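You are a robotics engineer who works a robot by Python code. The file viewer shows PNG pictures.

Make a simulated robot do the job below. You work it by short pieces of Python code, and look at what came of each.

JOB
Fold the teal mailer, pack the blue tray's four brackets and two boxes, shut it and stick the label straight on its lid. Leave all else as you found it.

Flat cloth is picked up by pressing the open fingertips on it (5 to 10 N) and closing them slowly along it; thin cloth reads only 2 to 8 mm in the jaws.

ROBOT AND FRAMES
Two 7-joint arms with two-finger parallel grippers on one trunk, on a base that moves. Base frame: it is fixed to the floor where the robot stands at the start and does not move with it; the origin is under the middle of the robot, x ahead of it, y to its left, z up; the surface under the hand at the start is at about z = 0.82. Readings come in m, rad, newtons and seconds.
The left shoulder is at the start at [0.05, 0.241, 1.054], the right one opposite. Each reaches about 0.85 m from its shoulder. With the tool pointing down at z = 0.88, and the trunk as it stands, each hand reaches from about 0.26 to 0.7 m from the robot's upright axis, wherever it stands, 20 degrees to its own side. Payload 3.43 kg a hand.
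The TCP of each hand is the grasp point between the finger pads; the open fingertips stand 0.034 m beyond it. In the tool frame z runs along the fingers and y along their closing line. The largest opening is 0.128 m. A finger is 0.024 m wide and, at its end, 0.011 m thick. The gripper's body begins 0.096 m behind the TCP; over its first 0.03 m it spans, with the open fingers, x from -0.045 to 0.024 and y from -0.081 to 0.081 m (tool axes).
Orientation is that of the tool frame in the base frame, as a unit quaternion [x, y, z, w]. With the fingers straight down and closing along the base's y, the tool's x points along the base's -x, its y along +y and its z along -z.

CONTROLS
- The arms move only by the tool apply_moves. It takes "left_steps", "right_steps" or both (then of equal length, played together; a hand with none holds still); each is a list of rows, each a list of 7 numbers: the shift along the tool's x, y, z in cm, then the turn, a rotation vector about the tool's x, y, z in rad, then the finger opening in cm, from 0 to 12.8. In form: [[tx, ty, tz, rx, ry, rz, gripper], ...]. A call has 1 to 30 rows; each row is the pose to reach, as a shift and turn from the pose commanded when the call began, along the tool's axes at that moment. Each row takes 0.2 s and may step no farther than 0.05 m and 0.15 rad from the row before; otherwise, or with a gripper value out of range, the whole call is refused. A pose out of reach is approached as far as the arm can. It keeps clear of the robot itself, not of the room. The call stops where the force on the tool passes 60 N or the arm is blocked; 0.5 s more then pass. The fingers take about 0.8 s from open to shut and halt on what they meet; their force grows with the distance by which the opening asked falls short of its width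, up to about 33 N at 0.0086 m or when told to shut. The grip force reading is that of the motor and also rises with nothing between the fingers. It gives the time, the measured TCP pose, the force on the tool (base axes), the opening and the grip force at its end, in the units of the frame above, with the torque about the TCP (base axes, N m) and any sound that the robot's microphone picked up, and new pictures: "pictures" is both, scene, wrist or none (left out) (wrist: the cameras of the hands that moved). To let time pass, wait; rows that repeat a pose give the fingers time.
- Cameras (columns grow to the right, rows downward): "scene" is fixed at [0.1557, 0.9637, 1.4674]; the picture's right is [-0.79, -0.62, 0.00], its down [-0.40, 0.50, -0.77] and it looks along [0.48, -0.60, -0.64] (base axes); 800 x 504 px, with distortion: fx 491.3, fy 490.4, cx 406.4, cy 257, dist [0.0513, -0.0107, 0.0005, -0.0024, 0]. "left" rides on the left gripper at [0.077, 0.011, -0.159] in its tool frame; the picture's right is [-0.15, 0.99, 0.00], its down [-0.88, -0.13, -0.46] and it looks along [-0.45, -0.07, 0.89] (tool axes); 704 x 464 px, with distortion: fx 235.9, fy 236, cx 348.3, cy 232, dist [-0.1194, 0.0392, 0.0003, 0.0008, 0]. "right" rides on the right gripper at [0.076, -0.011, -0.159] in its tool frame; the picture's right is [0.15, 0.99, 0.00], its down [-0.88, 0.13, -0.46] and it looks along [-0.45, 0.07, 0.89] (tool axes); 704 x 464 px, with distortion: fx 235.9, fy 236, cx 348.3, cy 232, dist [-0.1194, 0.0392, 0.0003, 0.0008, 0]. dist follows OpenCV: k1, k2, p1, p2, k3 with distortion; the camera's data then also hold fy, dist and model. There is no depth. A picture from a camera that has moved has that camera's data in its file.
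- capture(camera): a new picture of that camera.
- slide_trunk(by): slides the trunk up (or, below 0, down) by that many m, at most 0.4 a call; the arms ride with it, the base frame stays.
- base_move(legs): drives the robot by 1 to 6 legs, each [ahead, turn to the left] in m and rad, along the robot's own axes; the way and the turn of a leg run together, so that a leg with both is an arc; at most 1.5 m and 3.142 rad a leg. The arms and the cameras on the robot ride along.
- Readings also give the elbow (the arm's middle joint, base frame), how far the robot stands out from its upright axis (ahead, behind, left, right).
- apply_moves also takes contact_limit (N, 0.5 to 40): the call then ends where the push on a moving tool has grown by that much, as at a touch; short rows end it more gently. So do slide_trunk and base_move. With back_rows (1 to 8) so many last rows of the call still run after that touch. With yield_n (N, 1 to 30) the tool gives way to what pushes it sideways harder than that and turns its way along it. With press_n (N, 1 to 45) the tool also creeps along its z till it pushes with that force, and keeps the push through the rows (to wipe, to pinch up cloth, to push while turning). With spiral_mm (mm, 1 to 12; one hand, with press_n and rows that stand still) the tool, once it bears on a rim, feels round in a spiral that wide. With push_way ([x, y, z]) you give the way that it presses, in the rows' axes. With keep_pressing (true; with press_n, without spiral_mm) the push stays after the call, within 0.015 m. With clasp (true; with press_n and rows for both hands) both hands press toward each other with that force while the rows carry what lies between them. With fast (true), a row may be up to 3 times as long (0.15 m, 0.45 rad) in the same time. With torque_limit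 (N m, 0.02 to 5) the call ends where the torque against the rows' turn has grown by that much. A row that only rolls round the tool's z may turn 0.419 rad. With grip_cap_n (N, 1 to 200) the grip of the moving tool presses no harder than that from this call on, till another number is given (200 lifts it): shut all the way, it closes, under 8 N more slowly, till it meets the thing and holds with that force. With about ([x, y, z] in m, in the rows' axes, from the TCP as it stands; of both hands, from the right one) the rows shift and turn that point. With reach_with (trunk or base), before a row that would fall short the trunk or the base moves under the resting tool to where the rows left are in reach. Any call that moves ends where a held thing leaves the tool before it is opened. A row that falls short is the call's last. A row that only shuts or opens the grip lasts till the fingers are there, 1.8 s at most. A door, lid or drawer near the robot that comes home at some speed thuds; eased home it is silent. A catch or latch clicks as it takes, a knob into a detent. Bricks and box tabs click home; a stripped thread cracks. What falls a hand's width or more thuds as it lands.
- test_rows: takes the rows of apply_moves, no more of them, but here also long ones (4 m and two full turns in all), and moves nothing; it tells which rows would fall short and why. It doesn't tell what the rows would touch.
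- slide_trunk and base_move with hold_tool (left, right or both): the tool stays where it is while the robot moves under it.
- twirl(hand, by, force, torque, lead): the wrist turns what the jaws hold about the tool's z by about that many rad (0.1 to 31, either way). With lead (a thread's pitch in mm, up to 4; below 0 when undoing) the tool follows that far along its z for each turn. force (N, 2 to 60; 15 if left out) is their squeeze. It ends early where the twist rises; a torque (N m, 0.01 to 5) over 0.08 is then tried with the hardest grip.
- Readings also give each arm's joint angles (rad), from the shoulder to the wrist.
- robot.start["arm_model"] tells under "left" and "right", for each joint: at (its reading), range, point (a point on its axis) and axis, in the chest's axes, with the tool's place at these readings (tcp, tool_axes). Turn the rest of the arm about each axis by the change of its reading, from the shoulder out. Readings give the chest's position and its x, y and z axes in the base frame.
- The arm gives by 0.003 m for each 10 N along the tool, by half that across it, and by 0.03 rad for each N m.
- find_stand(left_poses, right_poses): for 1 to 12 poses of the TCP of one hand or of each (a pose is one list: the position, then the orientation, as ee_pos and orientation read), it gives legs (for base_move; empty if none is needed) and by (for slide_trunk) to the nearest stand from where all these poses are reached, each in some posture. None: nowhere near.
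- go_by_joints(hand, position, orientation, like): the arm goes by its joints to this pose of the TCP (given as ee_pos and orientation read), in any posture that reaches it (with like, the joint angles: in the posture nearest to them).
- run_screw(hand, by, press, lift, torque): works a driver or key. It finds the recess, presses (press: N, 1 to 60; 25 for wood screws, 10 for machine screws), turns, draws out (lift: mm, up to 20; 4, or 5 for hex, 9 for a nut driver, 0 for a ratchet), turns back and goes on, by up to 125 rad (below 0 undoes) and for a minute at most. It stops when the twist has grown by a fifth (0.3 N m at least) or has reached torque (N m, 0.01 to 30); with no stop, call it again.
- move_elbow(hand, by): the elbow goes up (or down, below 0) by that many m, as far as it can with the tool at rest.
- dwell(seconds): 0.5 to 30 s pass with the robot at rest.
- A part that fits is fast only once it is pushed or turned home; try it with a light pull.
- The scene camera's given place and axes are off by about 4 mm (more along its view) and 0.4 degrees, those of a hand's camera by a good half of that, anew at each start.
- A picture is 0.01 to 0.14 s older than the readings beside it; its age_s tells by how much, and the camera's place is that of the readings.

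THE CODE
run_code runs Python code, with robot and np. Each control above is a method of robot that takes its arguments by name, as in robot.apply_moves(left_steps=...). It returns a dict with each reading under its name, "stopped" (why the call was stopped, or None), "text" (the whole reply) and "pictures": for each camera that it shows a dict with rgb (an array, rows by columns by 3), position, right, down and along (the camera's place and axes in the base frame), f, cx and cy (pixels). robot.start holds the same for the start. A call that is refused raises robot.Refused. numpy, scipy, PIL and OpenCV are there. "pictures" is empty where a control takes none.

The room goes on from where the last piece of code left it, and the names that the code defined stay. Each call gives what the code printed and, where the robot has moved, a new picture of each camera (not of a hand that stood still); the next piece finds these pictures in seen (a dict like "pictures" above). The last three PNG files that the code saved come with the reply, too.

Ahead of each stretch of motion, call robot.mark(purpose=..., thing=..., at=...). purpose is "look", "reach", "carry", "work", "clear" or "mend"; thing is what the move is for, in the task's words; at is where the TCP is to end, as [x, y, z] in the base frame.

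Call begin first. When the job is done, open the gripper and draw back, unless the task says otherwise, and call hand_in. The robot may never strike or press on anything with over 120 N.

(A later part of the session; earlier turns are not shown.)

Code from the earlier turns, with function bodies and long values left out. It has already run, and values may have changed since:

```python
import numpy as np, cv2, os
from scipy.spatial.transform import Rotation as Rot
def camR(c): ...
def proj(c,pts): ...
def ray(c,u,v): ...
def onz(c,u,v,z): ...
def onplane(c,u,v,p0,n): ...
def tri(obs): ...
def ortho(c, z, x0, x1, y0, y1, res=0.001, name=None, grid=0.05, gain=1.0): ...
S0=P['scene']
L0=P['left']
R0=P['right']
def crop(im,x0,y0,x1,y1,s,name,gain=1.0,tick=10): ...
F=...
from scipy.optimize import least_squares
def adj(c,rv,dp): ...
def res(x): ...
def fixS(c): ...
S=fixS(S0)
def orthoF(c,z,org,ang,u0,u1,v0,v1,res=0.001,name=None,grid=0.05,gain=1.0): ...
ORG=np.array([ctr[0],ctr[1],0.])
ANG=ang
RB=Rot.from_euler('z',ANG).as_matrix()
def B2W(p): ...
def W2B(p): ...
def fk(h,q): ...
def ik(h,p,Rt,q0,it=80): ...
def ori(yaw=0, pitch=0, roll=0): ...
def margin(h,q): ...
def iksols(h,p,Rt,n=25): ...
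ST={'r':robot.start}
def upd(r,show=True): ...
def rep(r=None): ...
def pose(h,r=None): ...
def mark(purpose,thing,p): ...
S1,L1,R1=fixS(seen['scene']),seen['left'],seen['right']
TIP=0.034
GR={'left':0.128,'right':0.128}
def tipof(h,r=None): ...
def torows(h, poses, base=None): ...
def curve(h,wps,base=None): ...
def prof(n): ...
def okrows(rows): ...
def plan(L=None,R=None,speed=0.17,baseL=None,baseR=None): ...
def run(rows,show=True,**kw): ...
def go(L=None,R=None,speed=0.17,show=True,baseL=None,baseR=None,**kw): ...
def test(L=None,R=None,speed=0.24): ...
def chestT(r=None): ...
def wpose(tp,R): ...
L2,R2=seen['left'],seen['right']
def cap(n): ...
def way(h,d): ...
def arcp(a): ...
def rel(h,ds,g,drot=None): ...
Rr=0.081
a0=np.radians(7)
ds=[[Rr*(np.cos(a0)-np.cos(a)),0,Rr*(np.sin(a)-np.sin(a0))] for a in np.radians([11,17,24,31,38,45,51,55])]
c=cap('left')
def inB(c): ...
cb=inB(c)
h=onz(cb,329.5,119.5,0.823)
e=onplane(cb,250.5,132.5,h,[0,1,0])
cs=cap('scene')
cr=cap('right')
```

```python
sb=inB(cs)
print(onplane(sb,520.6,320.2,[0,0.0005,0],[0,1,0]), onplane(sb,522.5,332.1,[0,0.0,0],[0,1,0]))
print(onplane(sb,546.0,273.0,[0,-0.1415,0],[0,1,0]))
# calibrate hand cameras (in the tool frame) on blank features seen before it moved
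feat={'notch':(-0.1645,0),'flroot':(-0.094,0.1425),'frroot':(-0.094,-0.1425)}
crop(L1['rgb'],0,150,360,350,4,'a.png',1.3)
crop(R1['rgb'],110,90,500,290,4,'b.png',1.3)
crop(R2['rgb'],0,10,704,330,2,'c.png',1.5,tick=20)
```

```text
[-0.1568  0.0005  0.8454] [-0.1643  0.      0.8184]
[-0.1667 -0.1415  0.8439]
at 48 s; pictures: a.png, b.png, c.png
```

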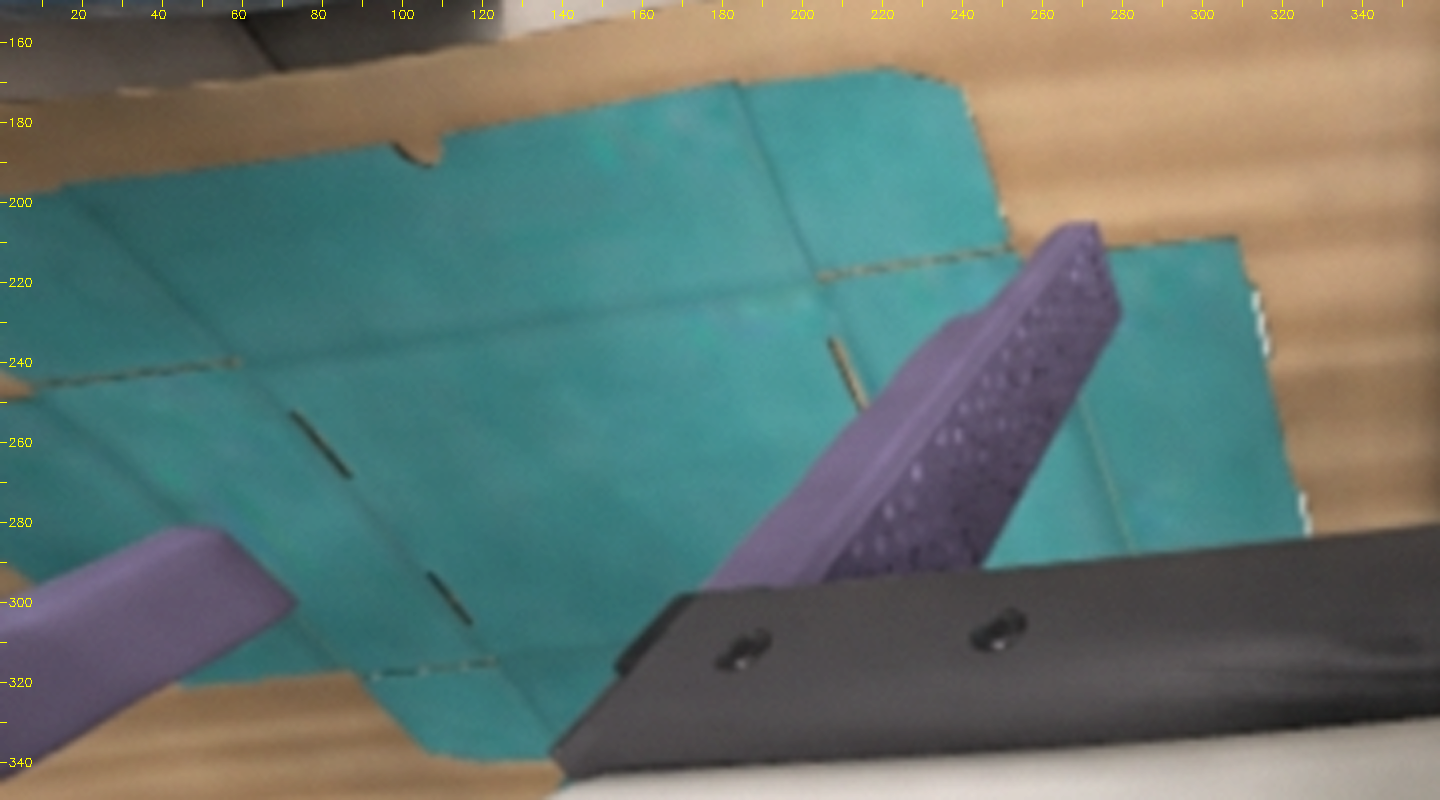

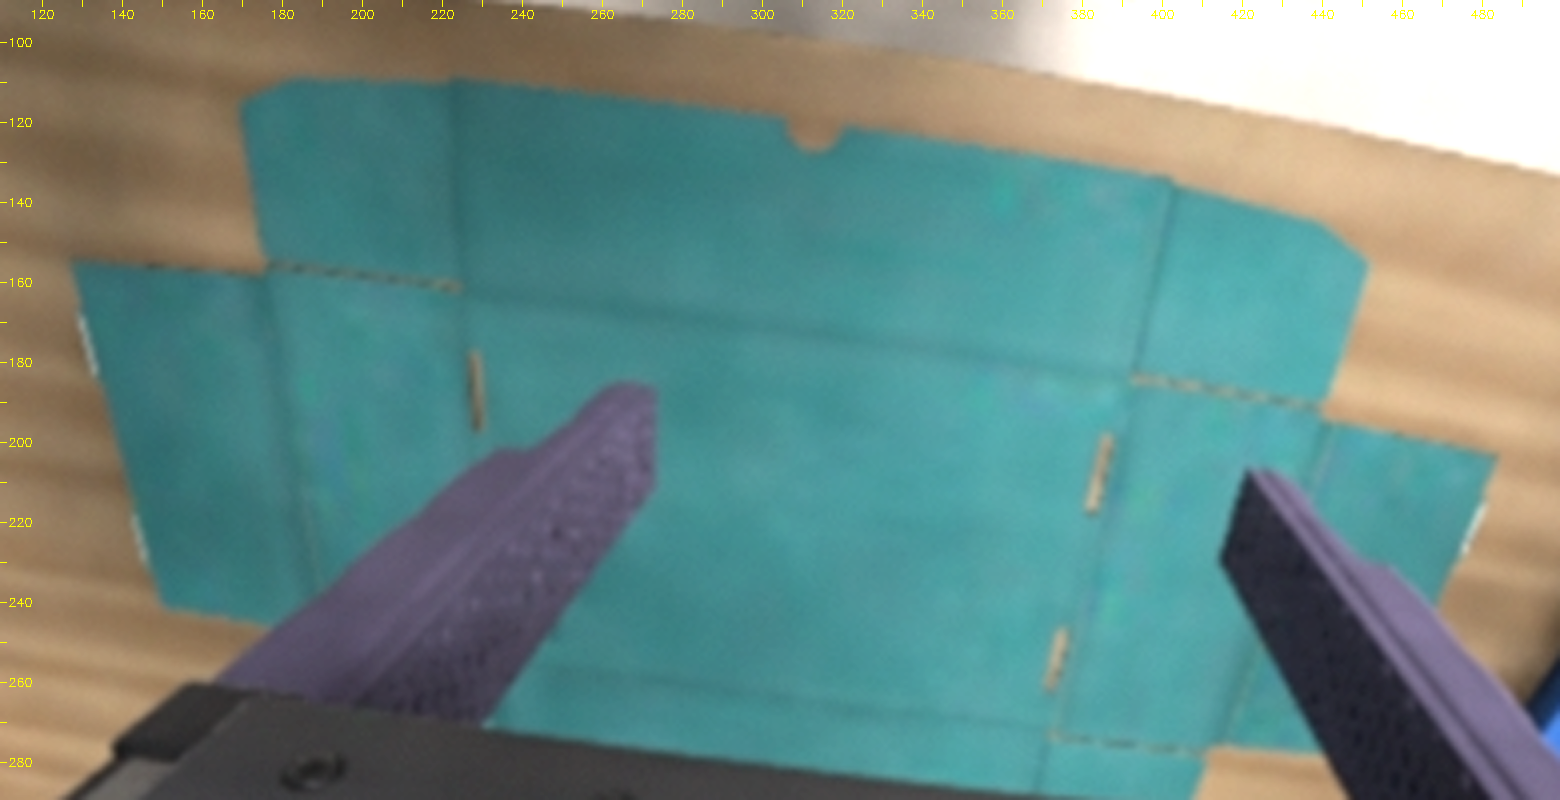

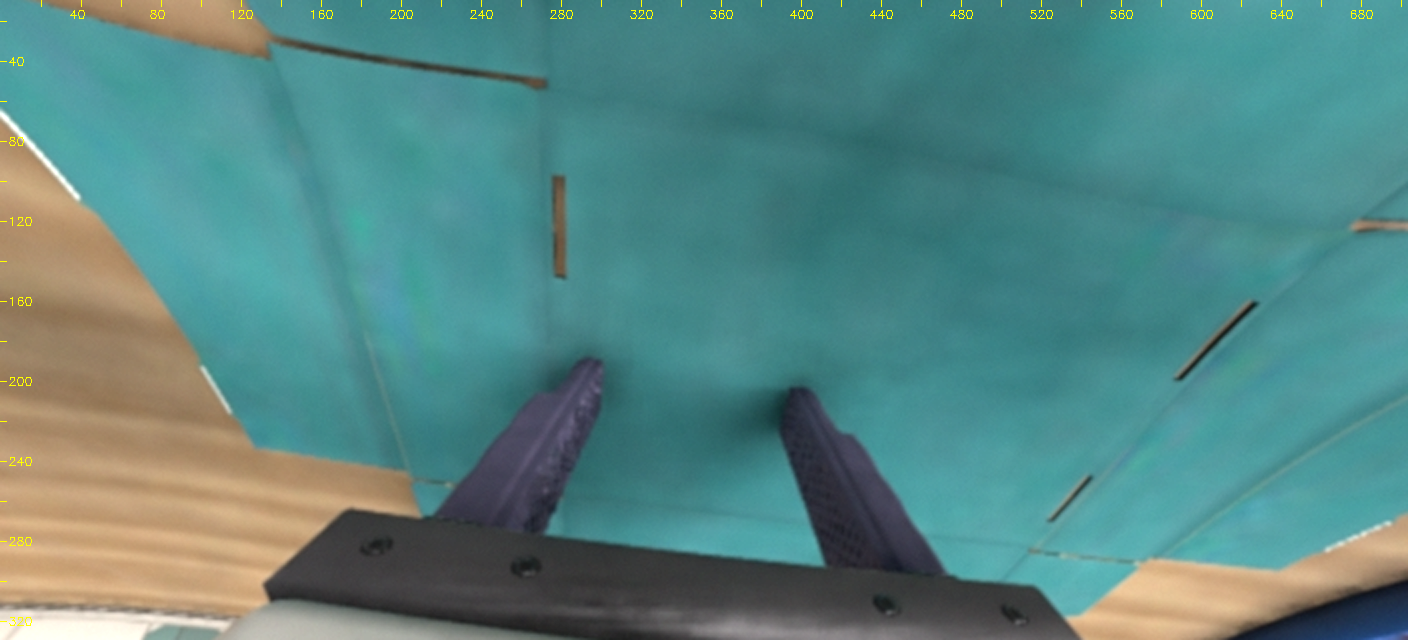

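```python
OBS={'S0':{k:v[0] for k,v in F.items()},'L0':{k:v[1] for k,v in F.items() if v[1]},'R0':{k:v[2] for k,v in F.items() if v[2]}}
OBS['S0'].update(frroot=(507.3,270),brroot=(421.2,244.3),FLb=(419.1,360.3),FLf=(440.5,367.7),BLb=(366.9,339.9),BLf=(386.9,347.1),BRb=(431.5,248.8),BRf=(448.3,253.3),FRb=(475.7,262.2),FRf=(493.8,267.2),riwb=(454.2,204.2))
OBS['L1']=dict(notch=(106.5,190.75),crease_o=(184,169.5),ch1=(240,171.5),root=(204,219),iwf=(309,208.5),frroot=(59.75,240),brroot=(123.75,314.75),FRf=(72.75,252.25),FRb=(87,268.75),BRf=(106.75,292.75),BRb=(117,305.25),FLf=(207.25,234))
OBS['R1']=dict(notch=(313.25,127.5),crease_o=(402.5,134),ch1=(451.5,155.25),root=(392,184.25),iwf=(484,203.25),frroot=(225,161.5),broot=(371.75,273.75),FRf=(228.25,177.25),FRb=(229.25,197.5),FLf=(386.25,198),FLb=(382.5,218),BLf=(375,246.5),BLb=(372,262.25),riwb=(150,241))
OBS['R2']=dict(frroot=(273,51.5),FRf=(279,97),FRb=(279.5,149),root=(675,123),FLf=(627,160.5),FLb=(587.5,199),BLf=(544.5,247.5),BLb=(524.5,270),broot=(514,284.5),riwb=(126.5,233))
CAMS={'S0':S0,'L0':L0,'R0':R0,'L1':L1,'R1':R1,'R2':R2}
def adjc(c,rv,dp):  # correction in the camera's own axes
    M=camR(c).T
    return adj(c,M@rv,M@dp)
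names=sorted({k for o in OBS.values() for k in o})
st=robot.start
def toolpt(h,p): return np.array(st[h+'_ee_pos'])+Rot.from_quat(st[h+'_orientation']).apply(p)
def res2(x,zb=0.8228):
    cor={'S':x[0:6],'L':x[6:12],'R':x[12:18]}; r=[]
    for cn,o in OBS.items():
        c=adjc(CAMS[cn],cor[cn[0]][:3],cor[cn[0]][3:])
        pts=np.array([[*x[18+2*names.index(k):20+2*names.index(k)],zb] for k in o])
        r+=list(((proj(c,pts)-np.array(list(o.values())))/0.7).ravel())
    for cn,h,uv in(('L0','left',[(421.7,184.5),(421.7,209.5)]),('R0','right',[(421.75,206.5),(414.5,228.75)])):
        c=adjc(CAMS[cn],cor[cn[0]][:3],cor[cn[0]][3:])
        r+=list(((proj(c,[toolpt(h,[0.012,0.064,0.034]),toolpt(h,[-0.012,0.064,0.034])])-uv)/0.8).ravel())
    r+=list(x[0:3]/0.006)+list(x[3:6]/0.005)+list(x[6:9]/0.004)+list(x[9:12]/0.003)+list(x[12:15]/0.004)+list(x[15:18]/0.003)
    return np.array(r)
x0=np.zeros(18+2*len(names))
for i,k in enumerate(names): x0[18+2*i:20+2*i]=onz(S,*OBS['S0'][k],0.823)[:2]
sol=least_squares(res2,x0,loss='soft_l1'); x=sol.x
print(x[:18].reshape(3,6),np.sqrt(np.mean(sol.fun**2)),np.abs(sol.fun).max(),sol.fun[-26:-18])
for i,k in enumerate(names): print(k,W2B([*x[18+2*i:20+2*i],0])[:2])
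COR={'scene':x[0:6].copy(),'left':x[6:12].copy(),'right':x[12:18].copy()}
def fix(n,c): return inB(adjc(c,COR[n][:3],COR[n][3:]))
def cap(n): return fix(n,robot.capture(camera=n)['pictures'][n])   # corrected, in the blank frame
```

```text
[[-0.0039  0.0011 -0.0074  0.002   0.0029  0.0016]
 [ 0.0004  0.0036 -0.0025 -0.0013  0.0041  0.0005]
 [ 0.0008 -0.0002  0.0018  0.0008  0.0013 -0.0011]] 0.6267139688463043 2.391765520894101 [-0.4982 -0.1433 -0.0688  1.2527  0.3308 -1.8613  0.4396  0.3377]
BLb [0.0668 0.1393]
BLf [0.0302 0.1383]
BRb [ 0.0671 -0.1348]
BRf [ 0.0315 -0.1352]
FLb [-0.0298  0.1388]
FLf [-0.0666  0.1387]
FRb [-0.0286 -0.1341]
FRf [-0.0659 -0.134 ]
broot [0.094  0.1438]
brroot [ 0.0937 -0.1377]
ch0 [-0.1676  0.2056]
ch1 [-0.1561  0.2289]
crease_o [-0.1733  0.1427]
earc [-0.0942  0.2283]
frroot [-0.0922 -0.1375]
iwb [0.0843 0.3165]
iwf [-0.0856  0.3159]
notch [-0.1628  0.002 ]
riwb [ 0.0871 -0.3111]
root [-0.0924  0.1428]
at 48 s; pictures: none, as the robot has not moved
```

```python
def now():
    r=robot.capture(camera='scene')
    if 'left_ee_pos' in r: ST['r']=r
    return r
r=now(); print(r.keys()); rep()
GR['left']=ST['r']['left_finger_gap']
o=ori(-90,1.9,0); g=0.10
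def padtip(up,z,g,v=0.075,o=o): # tip-centre pose that puts the -y pad's end at (up,z)
    return np.array([up,v,z])+o[:,1]*g/2
mark('mend','teal mailer front wall',padtip(-0.172,0.827,g)+[0,0,TIP])
go(L=[(padtip(-0.170,0.875,g),o,g),(padtip(-0.173,0.827,g),o,g)],speed=0.12,grip_cap_n=200)
c=cap('left')
ortho(c,0.846,-0.22,-0.06,0.0,0.26,0.0003,'a.png',grid=0.01,gain=1.2);
```

```text
dict_keys(['stopped', 'text', 'taken', 'pictures'])
t 45.0 stopped: None
 l tcp[-0.0824  0.0746  0.9243] tip[-0.0811  0.0746  0.8903] z[ 0.037 -0.001 -0.999] y[0.999 0.003 0.037] F[ 0.3 -0.8 -0.4] gap 0.0861 gf 0.0 q[ 1.71  0.46 -1.38  1.87  1.73 -1.76 -0.13]
 r tcp[ 0.0099 -0.0746  0.8589] tip[ 0.0174 -0.0746  0.8257] z[ 0.218 -0.002 -0.976] y[ 0.004  1.    -0.002] F[ 0.1 -2.4 27.9] gap 0.08 gf 0.1 q[ 1.75  0.45 -1.69  1.74 -1.63  1.45 -1.84]
 >> left joints allow a turn about the tool's z of: [2.793, -3.142]
t 51.3 stopped: None
 l tcp[-0.1244  0.0753  0.8635] tip[-0.1234  0.0755  0.8295] z[ 0.029  0.005 -1.   ] y[ 1.    -0.002  0.029] F[-0.5 -0.5 -0.4] gap 0.0995 gf 0.0 q[ 1.61  0.49 -1.46  2.06  1.63 -1.67  0.  ]
 r tcp[ 0.01   -0.0745  0.8589] tip[ 0.0174 -0.0745  0.8257] z[ 0.218 -0.002 -0.976] y[ 0.004  1.    -0.002] F[-1.3 -3.5 27. ] gap 0.08 gf 0.1 q[ 1.75  0.45 -1.69  1.74 -1.63  1.44 -1.84]
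 >> left joints allow a turn about the tool's z of: [2.967, -2.967]
at 51 s; pictures: scene, left, a.png
```

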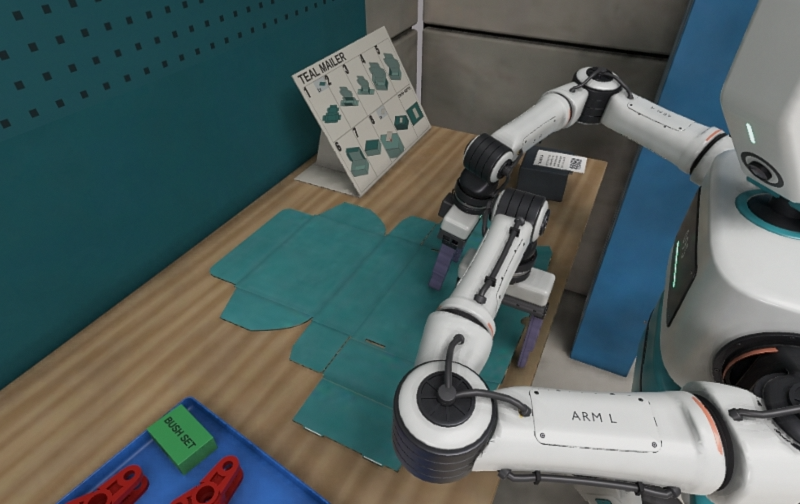

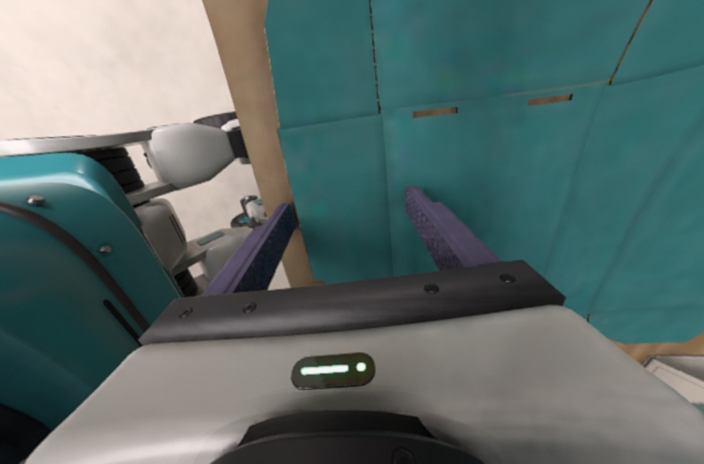

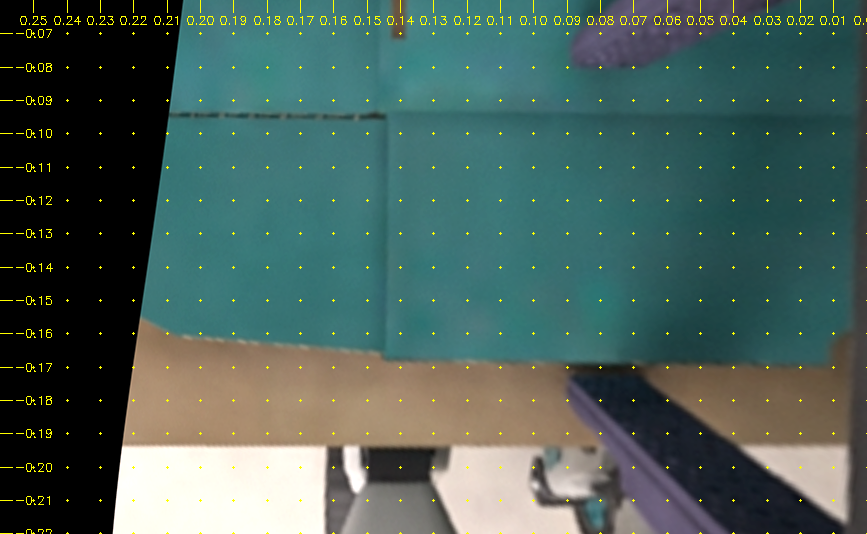

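```python
Hu=-0.088
wp=[]
for d in (16,24,32,40,48,56):
    a=np.radians(d); wp.append((padtip(Hu-0.083*np.cos(a)-0.003*np.sin(a)+0.003,0.823+0.083*np.sin(a)-0.003*np.cos(a)-0.016+(0.001 if d==16 else 0),g),o,g))
wp+= [(padtip(-0.11,0.876,g),o,g),(padtip(-0.09,0.876,g),o,g),(padtip(Hu+0.05*np.tan(np.radians(30))-0.0035,0.873,g),o,g)]
mark('work','teal mailer front wall',wp[-1][0]+[0,0,TIP])
go(L=wp,speed=0.05)
```

```text
t 54.6 stopped: None
 l tcp[-0.0152  0.0757  0.9084] tip[-0.0143  0.0756  0.8744] z[ 0.027 -0.004 -1.   ] y[ 1.    -0.004  0.027] F[-5.2 -0.5 -0.6] gap 0.1 gf 2.7 q[ 1.68  0.4  -1.43  1.61  1.66 -1.74 -0.36]
 r tcp[ 0.01   -0.0745  0.8589] tip[ 0.0174 -0.0745  0.8257] z[ 0.218 -0.002 -0.976] y[ 0.004  1.    -0.002] F[-0.9 -1.6 26.8] gap 0.08 gf 0.0 q[ 1.75  0.45 -1.69  1.74 -1.63  1.44 -1.84]
 >> left joints allow a turn about the tool's z of: [2.618, -3.316]
at 55 s; pictures: scene, left
```

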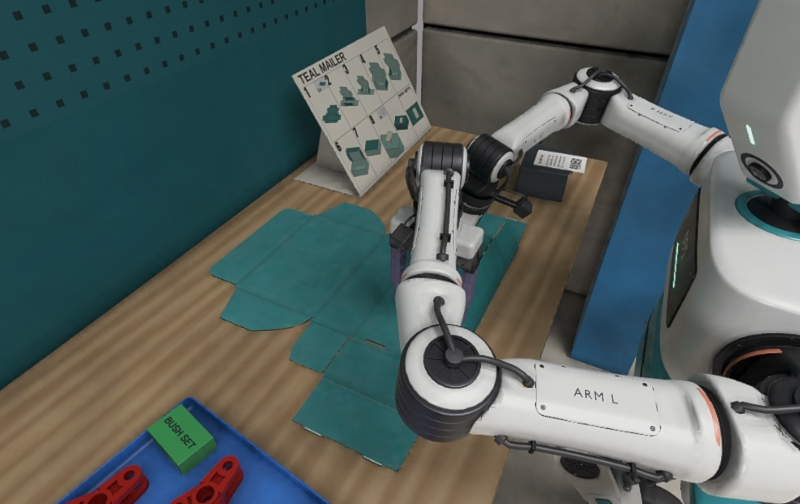

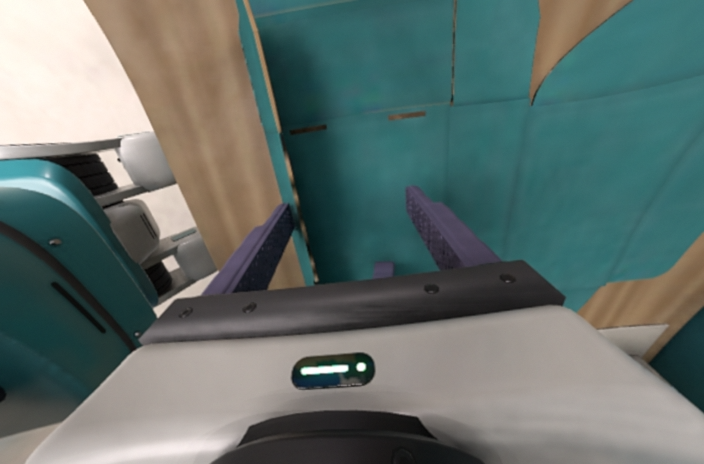

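```python
cA=cap('left')
mark('clear','teal mailer front wall',padtip(-0.122,0.878,g)+[0,0,TIP])
go(L=[(padtip(-0.122,0.878,g),o,g)],speed=0.08)
c=cap('left'); crop(c['rgb'],220,0,440,300,4,'a.png',1.3)
```

```text
t 56.6 stopped: None
 l tcp[-0.0717  0.0745  0.9127] tip[-0.0704  0.0746  0.8787] z[ 0.04   0.001 -0.999] y[0.999 0.006 0.04 ] F[-0.   0.7  0.6] gap 0.0996 gf 0.2 q[ 1.69  0.45 -1.41  1.84  1.7  -1.74 -0.16]
 r tcp[ 0.01   -0.0745  0.8589] tip[ 0.0174 -0.0745  0.8257] z[ 0.218 -0.002 -0.976] y[ 0.004  1.    -0.002] F[ 0.7 -2.  28.5] gap 0.08 gf 0.1 q[ 1.75  0.45 -1.69  1.74 -1.63  1.44 -1.84]
 >> left joints allow a turn about the tool's z of: [2.793, -3.142]
at 57 s; pictures: scene, left, a.png
```

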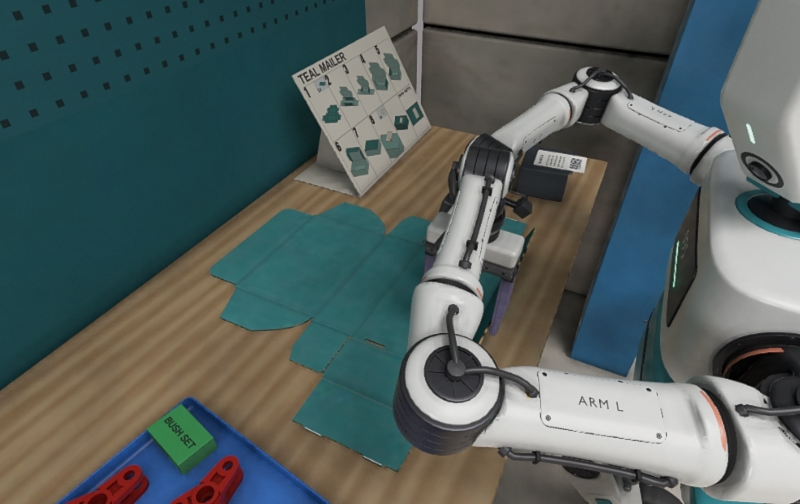

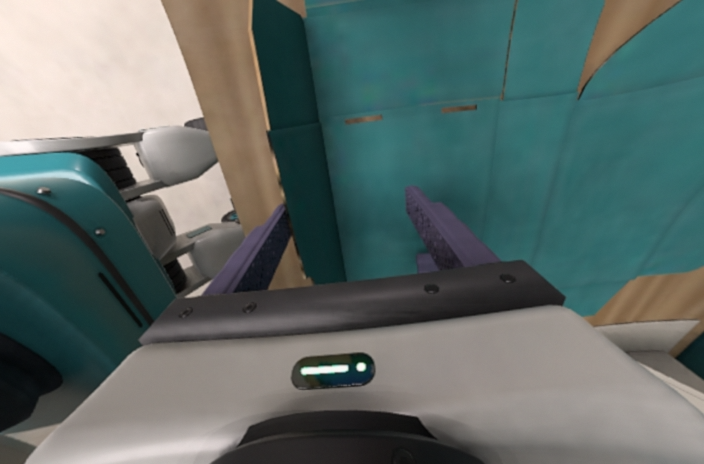

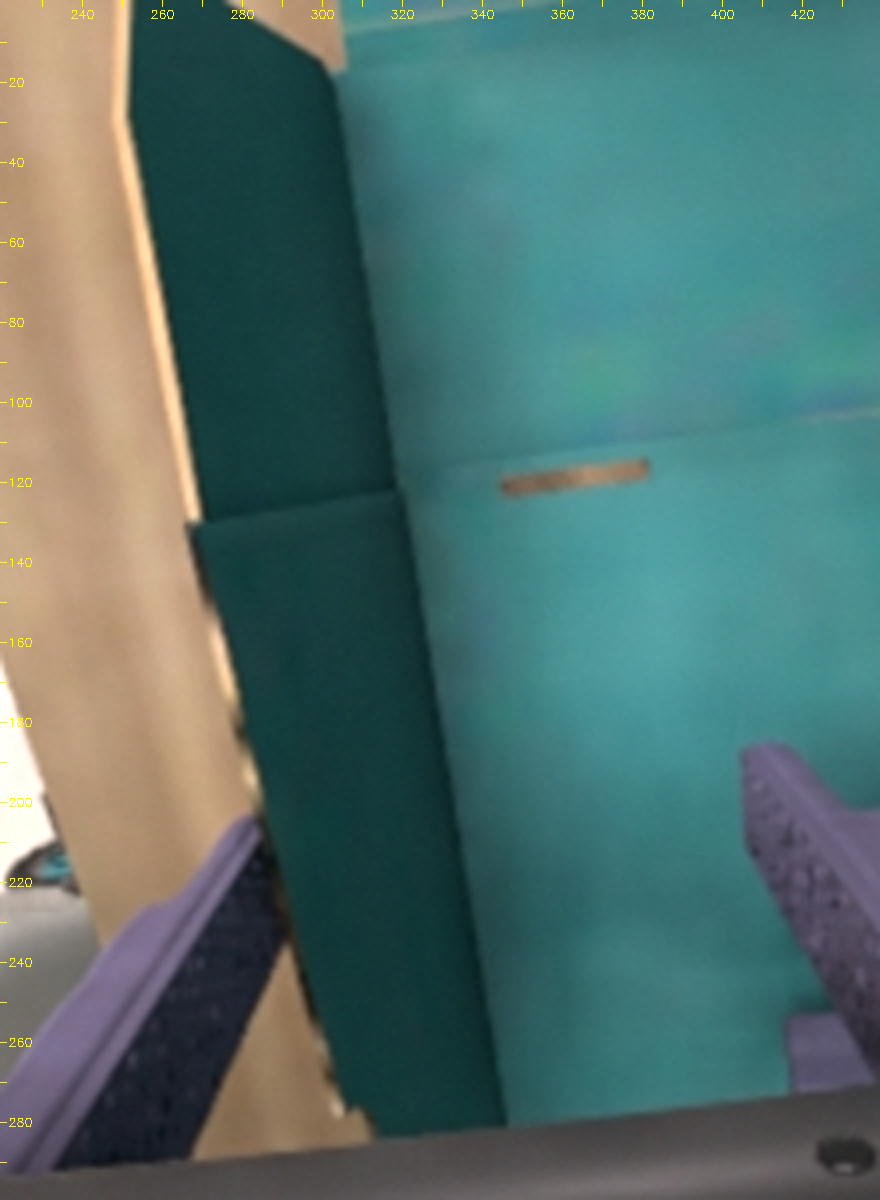

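```python
def oncyl(c,u,v,h,axis,Rr):
    d=ray(c,u,v); a=np.array(axis,float); a/=np.linalg.norm(a); w=c['position']-np.array(h)
    dp=d-a*(d@a); wp_=w-a*(w@a)
    A=dp@dp;B_=2*dp@wp_;C=wp_@wp_-Rr**2; D=B_*B_-4*A*C
    if D<0: return None
    return [c['position']+d*(-B_+s*np.sqrt(D))/(2*A) for s in(-1,1)]
h=onz(c,320.5,122,0.823); print(h, onz(c,346,280,0.823))
for p in oncyl(c,270,130.5,h,[0,1,0],0.083): print(p,np.degrees(np.arctan2(p[2]-h[2],-(p[0]-h[0]))))
crop(cA['rgb'],220,0,440,300,4,'a.png',1.3)
```

```text
[-0.087   0.1437  0.823 ] [-0.09   -0.0501  0.823 ]
[-0.1169  0.1446  0.9004] 68.92764797908711
[-0.1521  0.1437  0.7714] -38.43724819207108
at 57 s; pictures: a.png
```

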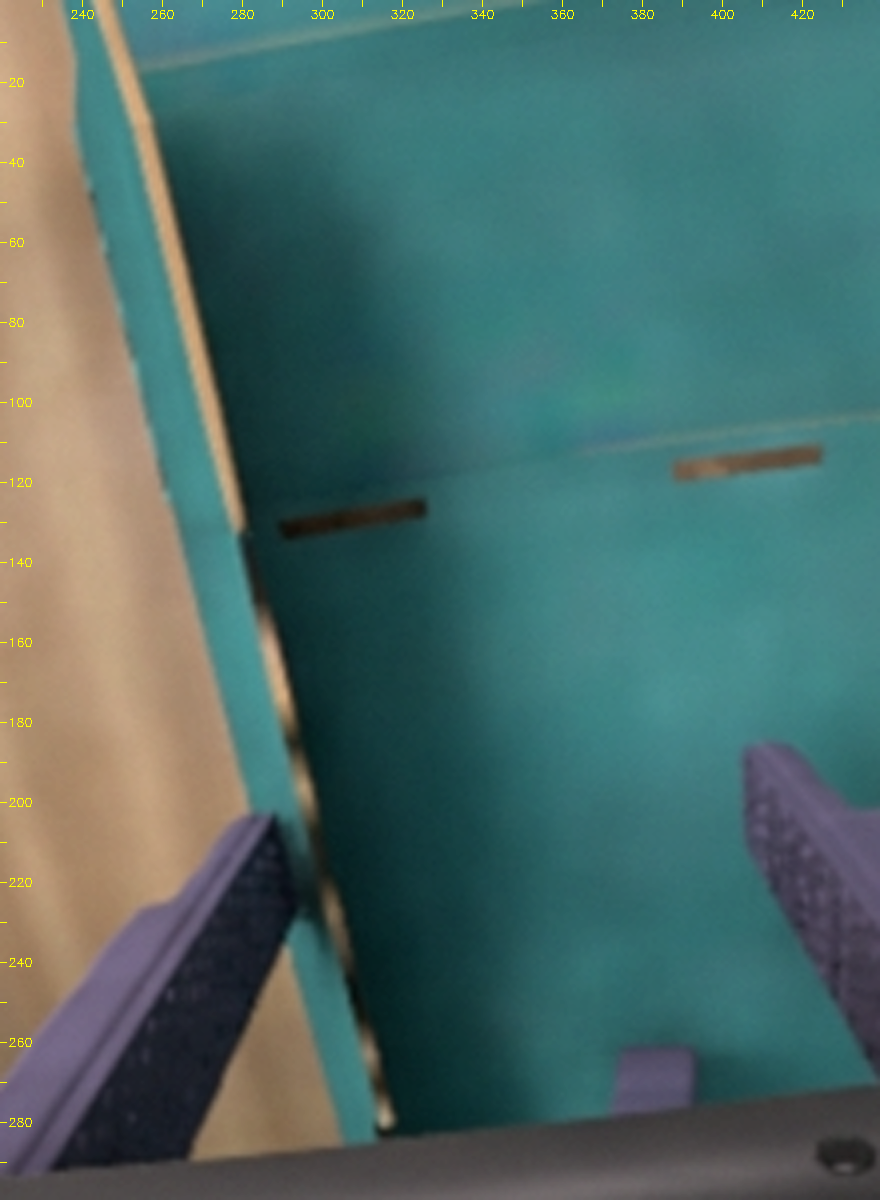

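```python
for p in oncyl(cA,282,133,h,[0,1,0],0.083): print(p,np.degrees(np.arctan2(p[2]-h[2],-(p[0]-h[0]))))
print(onplane(c,266,130,[0,0.1437,0],[0,1,0]))
crop(c['rgb'],260,170,320,260,14,'a.png',1.6)
print(ST['r']['text'])
```

```text
[-0.0528  0.1436  0.8986] 114.40677865906537
[-0.0912  0.1389  0.7401] -87.1516984442453
[-0.3326  0.1437  0.1601]
t: 56.6
left_ee_pos: [0.42, 0.4805, 0.9127]
left_orientation: [0.623, 0.782, 0.016, 0.012]
left_force: [-0.2, 0.7, 0.6]
left_torque: [0.04, 0.04, -0.03]
left_finger_gap: 0.0996
left_grip_force: 0.2
left_joint angles: [1.691, 0.45, -1.414, 1.843, 1.696, -1.738, -0.161]
left_elbow: [0.2866, 0.7469, 1.0974]
right_ee_pos: [0.5322, 0.3529, 0.8589]
right_orientation: [-0.107, 0.988, 0.011, 0.109]
right_force: [1.1, -1.8, 28.5]
right_still pressing with: 28
right_torque: [-0.28, 0.1, -0.19]
right_finger_gap: 0.08
right_grip_force: 0.1
right_joint angles: [1.749, 0.45, -1.689, 1.742, -1.632, 1.443, -1.836]
right_elbow: [0.4415, 0.0464, 1.1069]
left joints allow a turn about the tool's z of: [2.793, -3.142]
trunk travel left (down, up): [-0.225, 0.176]
robot x, y, heading: [0.0402, 0.322, 0.22]
stands out: [0.511, 0.28, 0.417, 0.417]
chest position: [0.0346, 0.3198, 1.0571]
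chest axes: [[0.9754, 0.2204, 0.0024], [-0.2204, 0.9754, -0.0002], [-0.0024, -0.0004, 1.0]]
at 57 s; pictures: a.png
```

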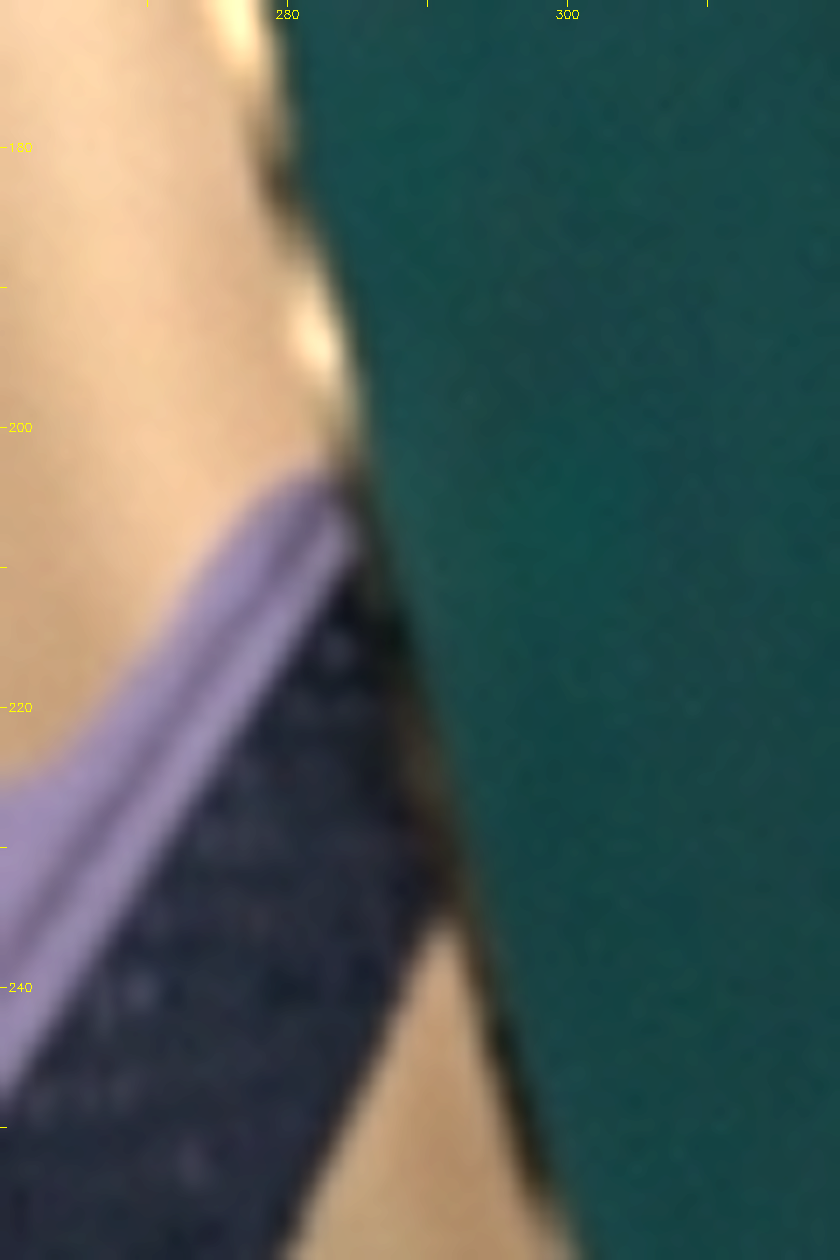

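```python
Hu=-0.088
def fw(d,r_=0.06):
    a=np.radians(d); return (padtip(Hu-r_*np.cos(a)-0.003*np.sin(a),0.823+r_*np.sin(a)-0.003*np.cos(a),g),o,g)
wp=[fw(90,0.058),fw(110),fw(128),fw(144)]
mark('work','teal mailer front wall',wp[-1][0]+[0,0,TIP])
go(L=wp,speed=0.07)
cA=cap('left'); crop(cA['rgb'],220,0,440,300,4,'b.png',1.3)
mark('clear','teal mailer front wall',padtip(-0.108,0.885,g)+[0,0,TIP])
go(L=[fw(118),(padtip(-0.108,0.885,g),o,g)],speed=0.09)
c=cap('left'); crop(c['rgb'],220,0,440,300,4,'a.png',1.3)
```

```text
t 58.5 stopped: None
 l tcp[0.0073 0.0747 0.9003] tip[0.008  0.0747 0.8663] z[ 0.021 -0.001 -1.   ] y[ 1.    -0.004  0.021] F[-3.7  0.3  6.2] gap 0.1002 gf 2.0 q[ 1.66  0.36 -1.44  1.51  1.62 -1.73 -0.43]
 r tcp[ 0.0099 -0.0744  0.8589] tip[ 0.0173 -0.0745  0.8257] z[ 0.22  -0.001 -0.976] y[0.004 1.    0.   ] F[-0.5 -2.9 26.2] gap 0.08 gf 0.0 q[ 1.75  0.45 -1.69  1.74 -1.63  1.44 -1.84]
 >> left joints allow a turn about the tool's z of: [2.443, -3.316]
t 60.1 stopped: None
 l tcp[-0.0581  0.0747  0.9161] tip[-0.0565  0.0746  0.8821] z[ 0.045 -0.002 -0.999] y[0.999 0.007 0.045] F[-0.2  0.3 -0.1] gap 0.0995 gf 0.3 q[ 1.7   0.44 -1.41  1.79  1.7  -1.74 -0.2 ]
 r tcp[ 0.01   -0.0745  0.8589] tip[ 0.0175 -0.0744  0.8257] z[ 0.22   0.001 -0.975] y[0.004 1.    0.002] F[-1.3 -2.  26.6] gap 0.08 gf 0.1 q[ 1.76  0.45 -1.68  1.74 -1.62  1.45 -1.84]
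 >> left joints allow a turn about the tool's z of: [2.793, -3.142]
at 60 s; pictures: scene, left, b.png, a.png
```

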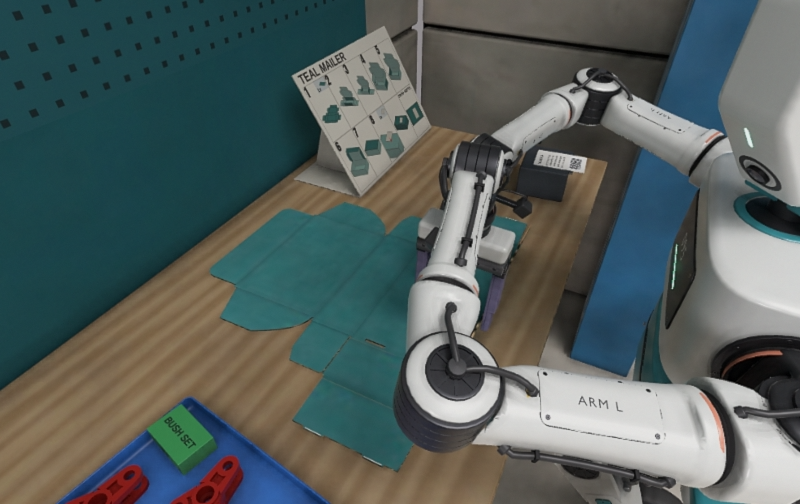

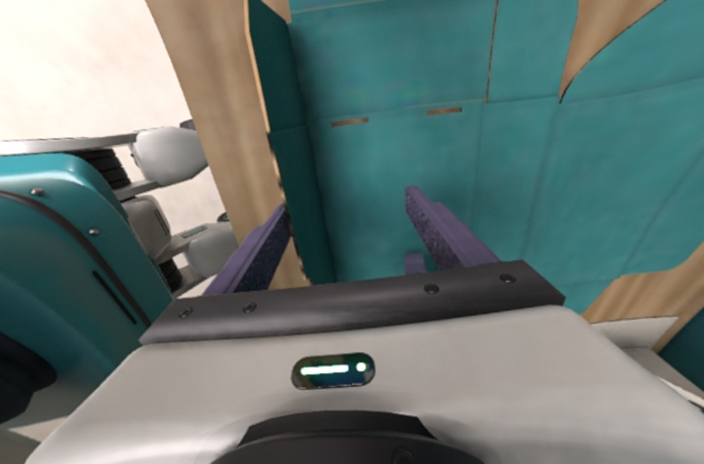

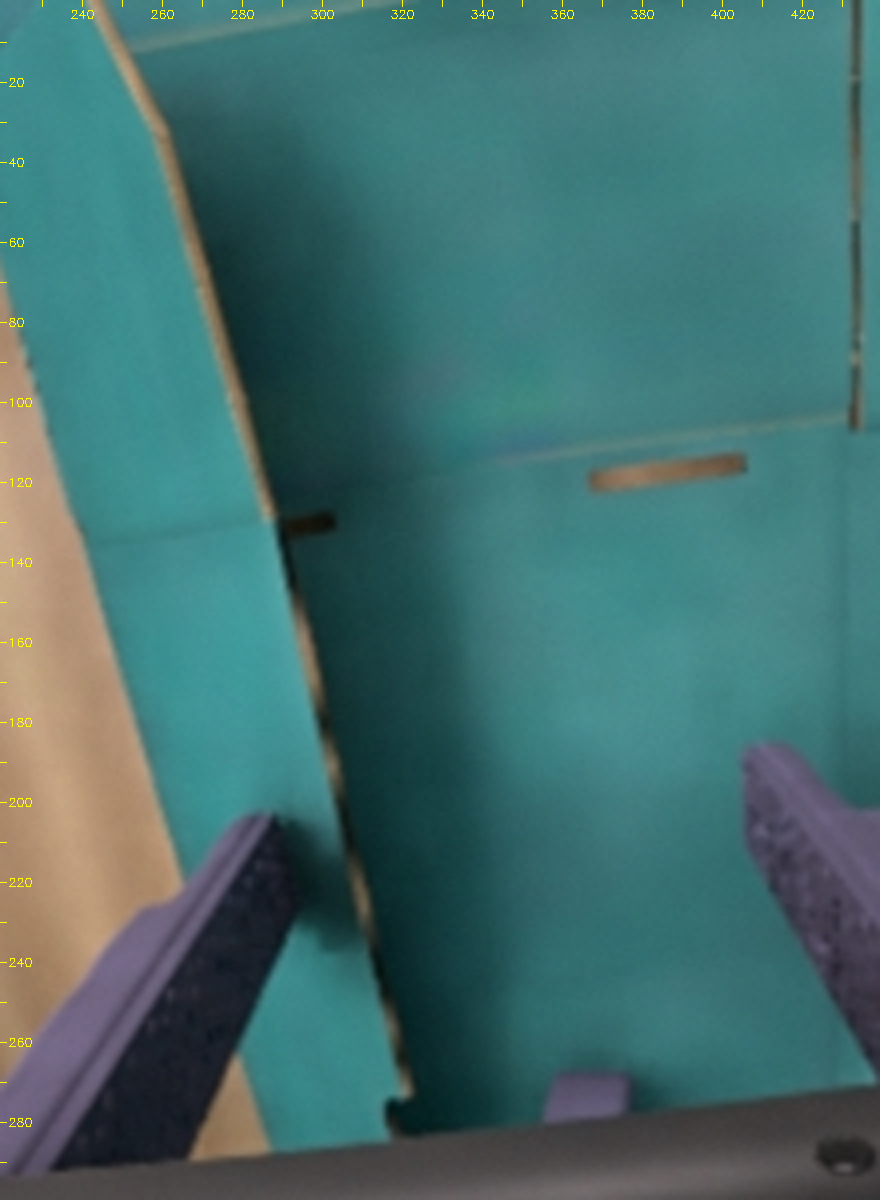

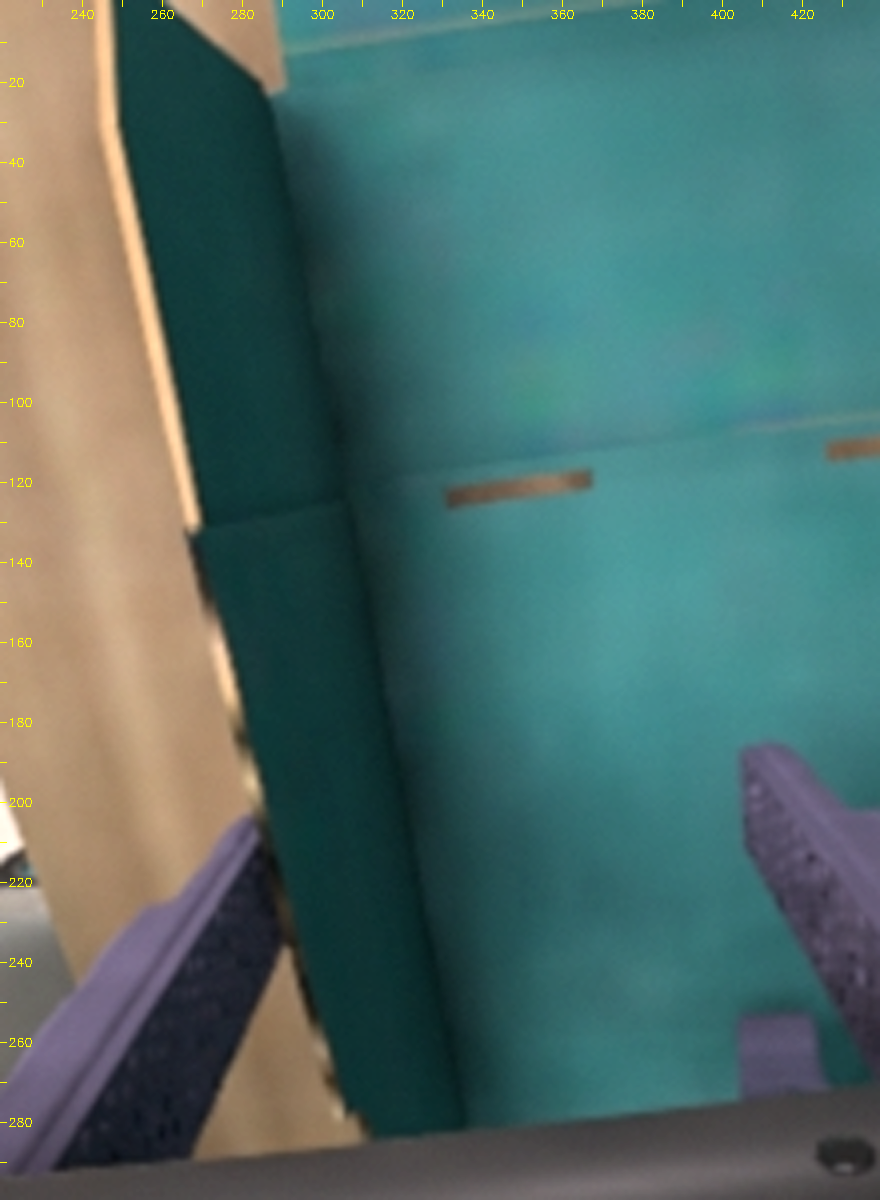

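```python
def wallang(c,u,v,h=h):
    p=oncyl(c,u,v,h,[0,1,0],0.083)[0]; return np.degrees(np.arctan2(p[2]-h[2],-(p[0]-h[0])))
print('peak',wallang(cA,290,130),'now',wallang(c,270,131.5))
mark('clear','teal mailer front wall',padtip(-0.14,0.895,g)+[0,0,TIP])
go(L=[(padtip(-0.14,0.895,g),o,g)],speed=0.08)
c=cap('left'); crop(c['rgb'],220,0,440,300,4,'a.png',1.3)
```

```text
peak 136.94515999134083 now 78.91609524377353
t 61.0 stopped: None
 l tcp[-0.0919  0.0765  0.9328] tip[-0.0907  0.0766  0.8988] z[ 0.036  0.003 -0.999] y[ 0.999 -0.007  0.036] F[ 0.2  1.3 -0.2] gap 0.0994 gf 0.0 q[ 1.73  0.46 -1.37  1.89  1.76 -1.78 -0.11]
 r tcp[ 0.01   -0.0745  0.8589] tip[ 0.0175 -0.0744  0.8257] z[ 0.22   0.001 -0.975] y[0.004 1.    0.002] F[-1.6 -2.3 26.3] gap 0.08 gf 0.1 q[ 1.76  0.45 -1.68  1.74 -1.62  1.45 -1.84]
 >> left joints allow a turn about the tool's z of: [2.793, -3.142]
at 61 s; pictures: scene, left, a.png
```

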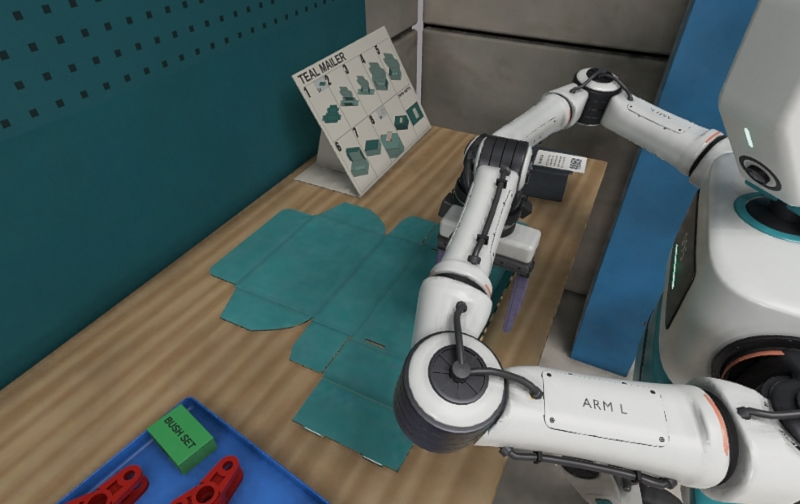

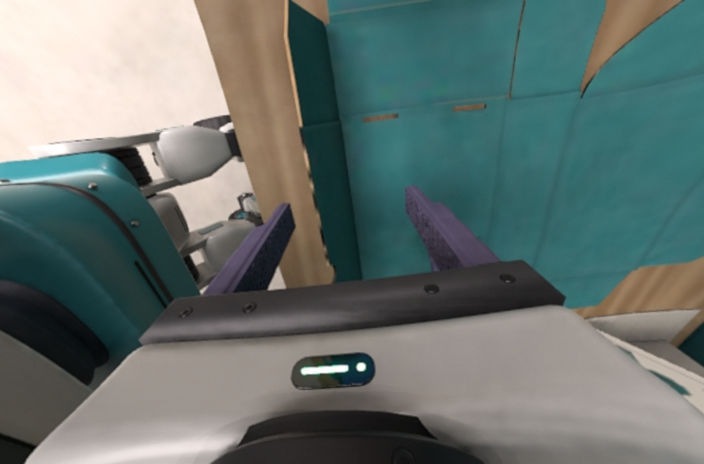

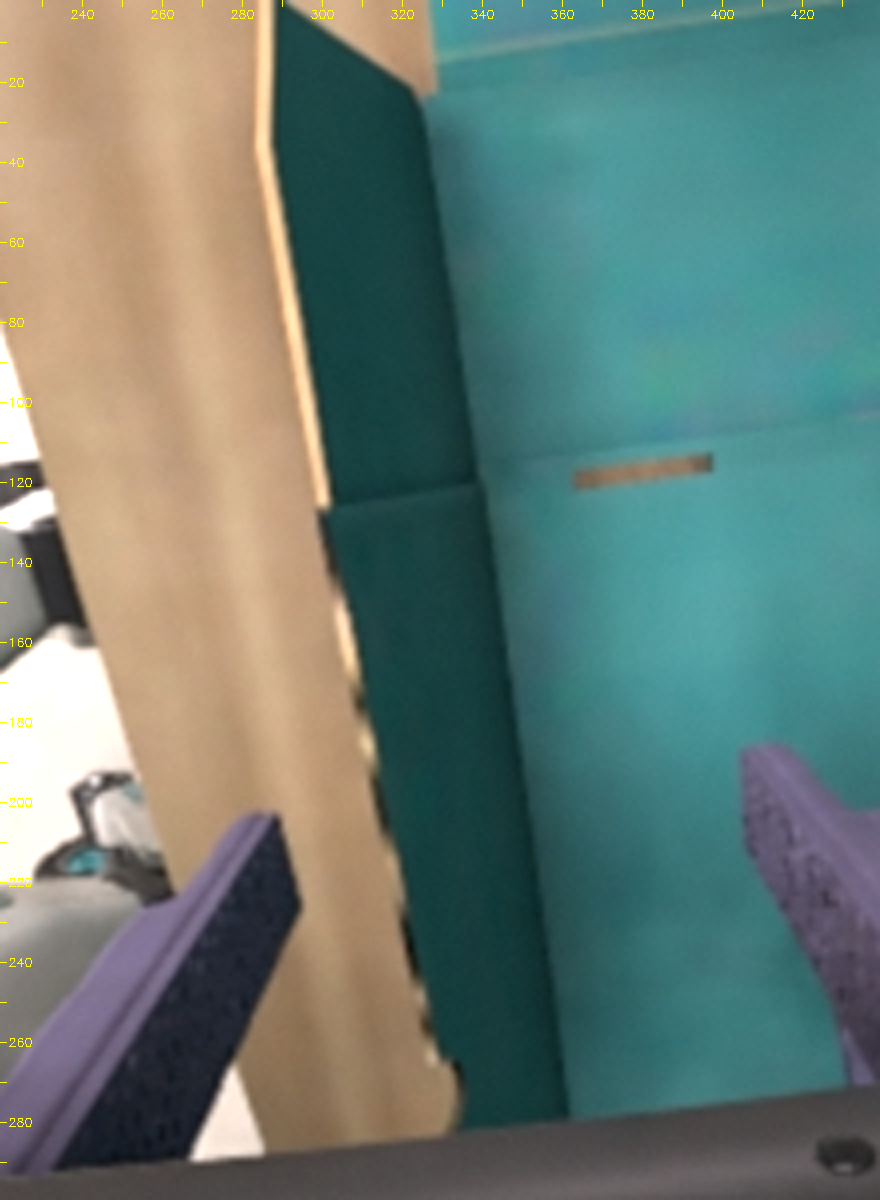

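```python
h2=onz(c,340.5,120,0.823); print(h2,wallang(c,302.5,126.5,h2))
```

```text
[-0.0869  0.1444  0.823 ] 69.39371798541653
at 61 s; pictures: none, as the robot has not moved
```

```python
Hu=-0.086
wp=[fw(85,0.06),fw(110,0.062),fw(135,0.062),fw(155,0.062)]
mark('work','teal mailer front wall',fw(168,0.062)[0]+[0,0,TIP])
go(L=wp,speed=0.08)
cA=cap('left'); crop(cA['rgb'],220,0,440,300,4,'b.png',1.3)
F_=RB.T@np.array(ST['r']['left_force'])
if np.linalg.norm(F_)<12:
    go(L=[fw(170,0.062)],speed=0.03,contact_limit=10)
cB=cap('left'); crop(cB['rgb'],220,0,440,300,4,'a.png',1.3)
```

```text
t 63.3 stopped: None
 l tcp[0.0139 0.0735 0.891 ] tip[0.0137 0.0735 0.857 ] z[-0.006 -0.002 -1.   ] y[ 1.    -0.004 -0.006] F[-9.9  0.9 13. ] gap 0.1007 gf 5.3 q[ 1.65  0.34 -1.45  1.44  1.63 -1.73 -0.47]
 r tcp[ 0.0097 -0.0745  0.8589] tip[ 0.0173 -0.0745  0.8258] z[ 0.226  0.001 -0.974] y[0.004 1.    0.002] F[ 1.1 -1.1 28.1] gap 0.08 gf 0.0 q[ 1.75  0.45 -1.69  1.74 -1.63  1.44 -1.83]
 >> left joints allow a turn about the tool's z of: [2.443, -3.491]
at 64 s; pictures: scene, left, b.png, a.png
```

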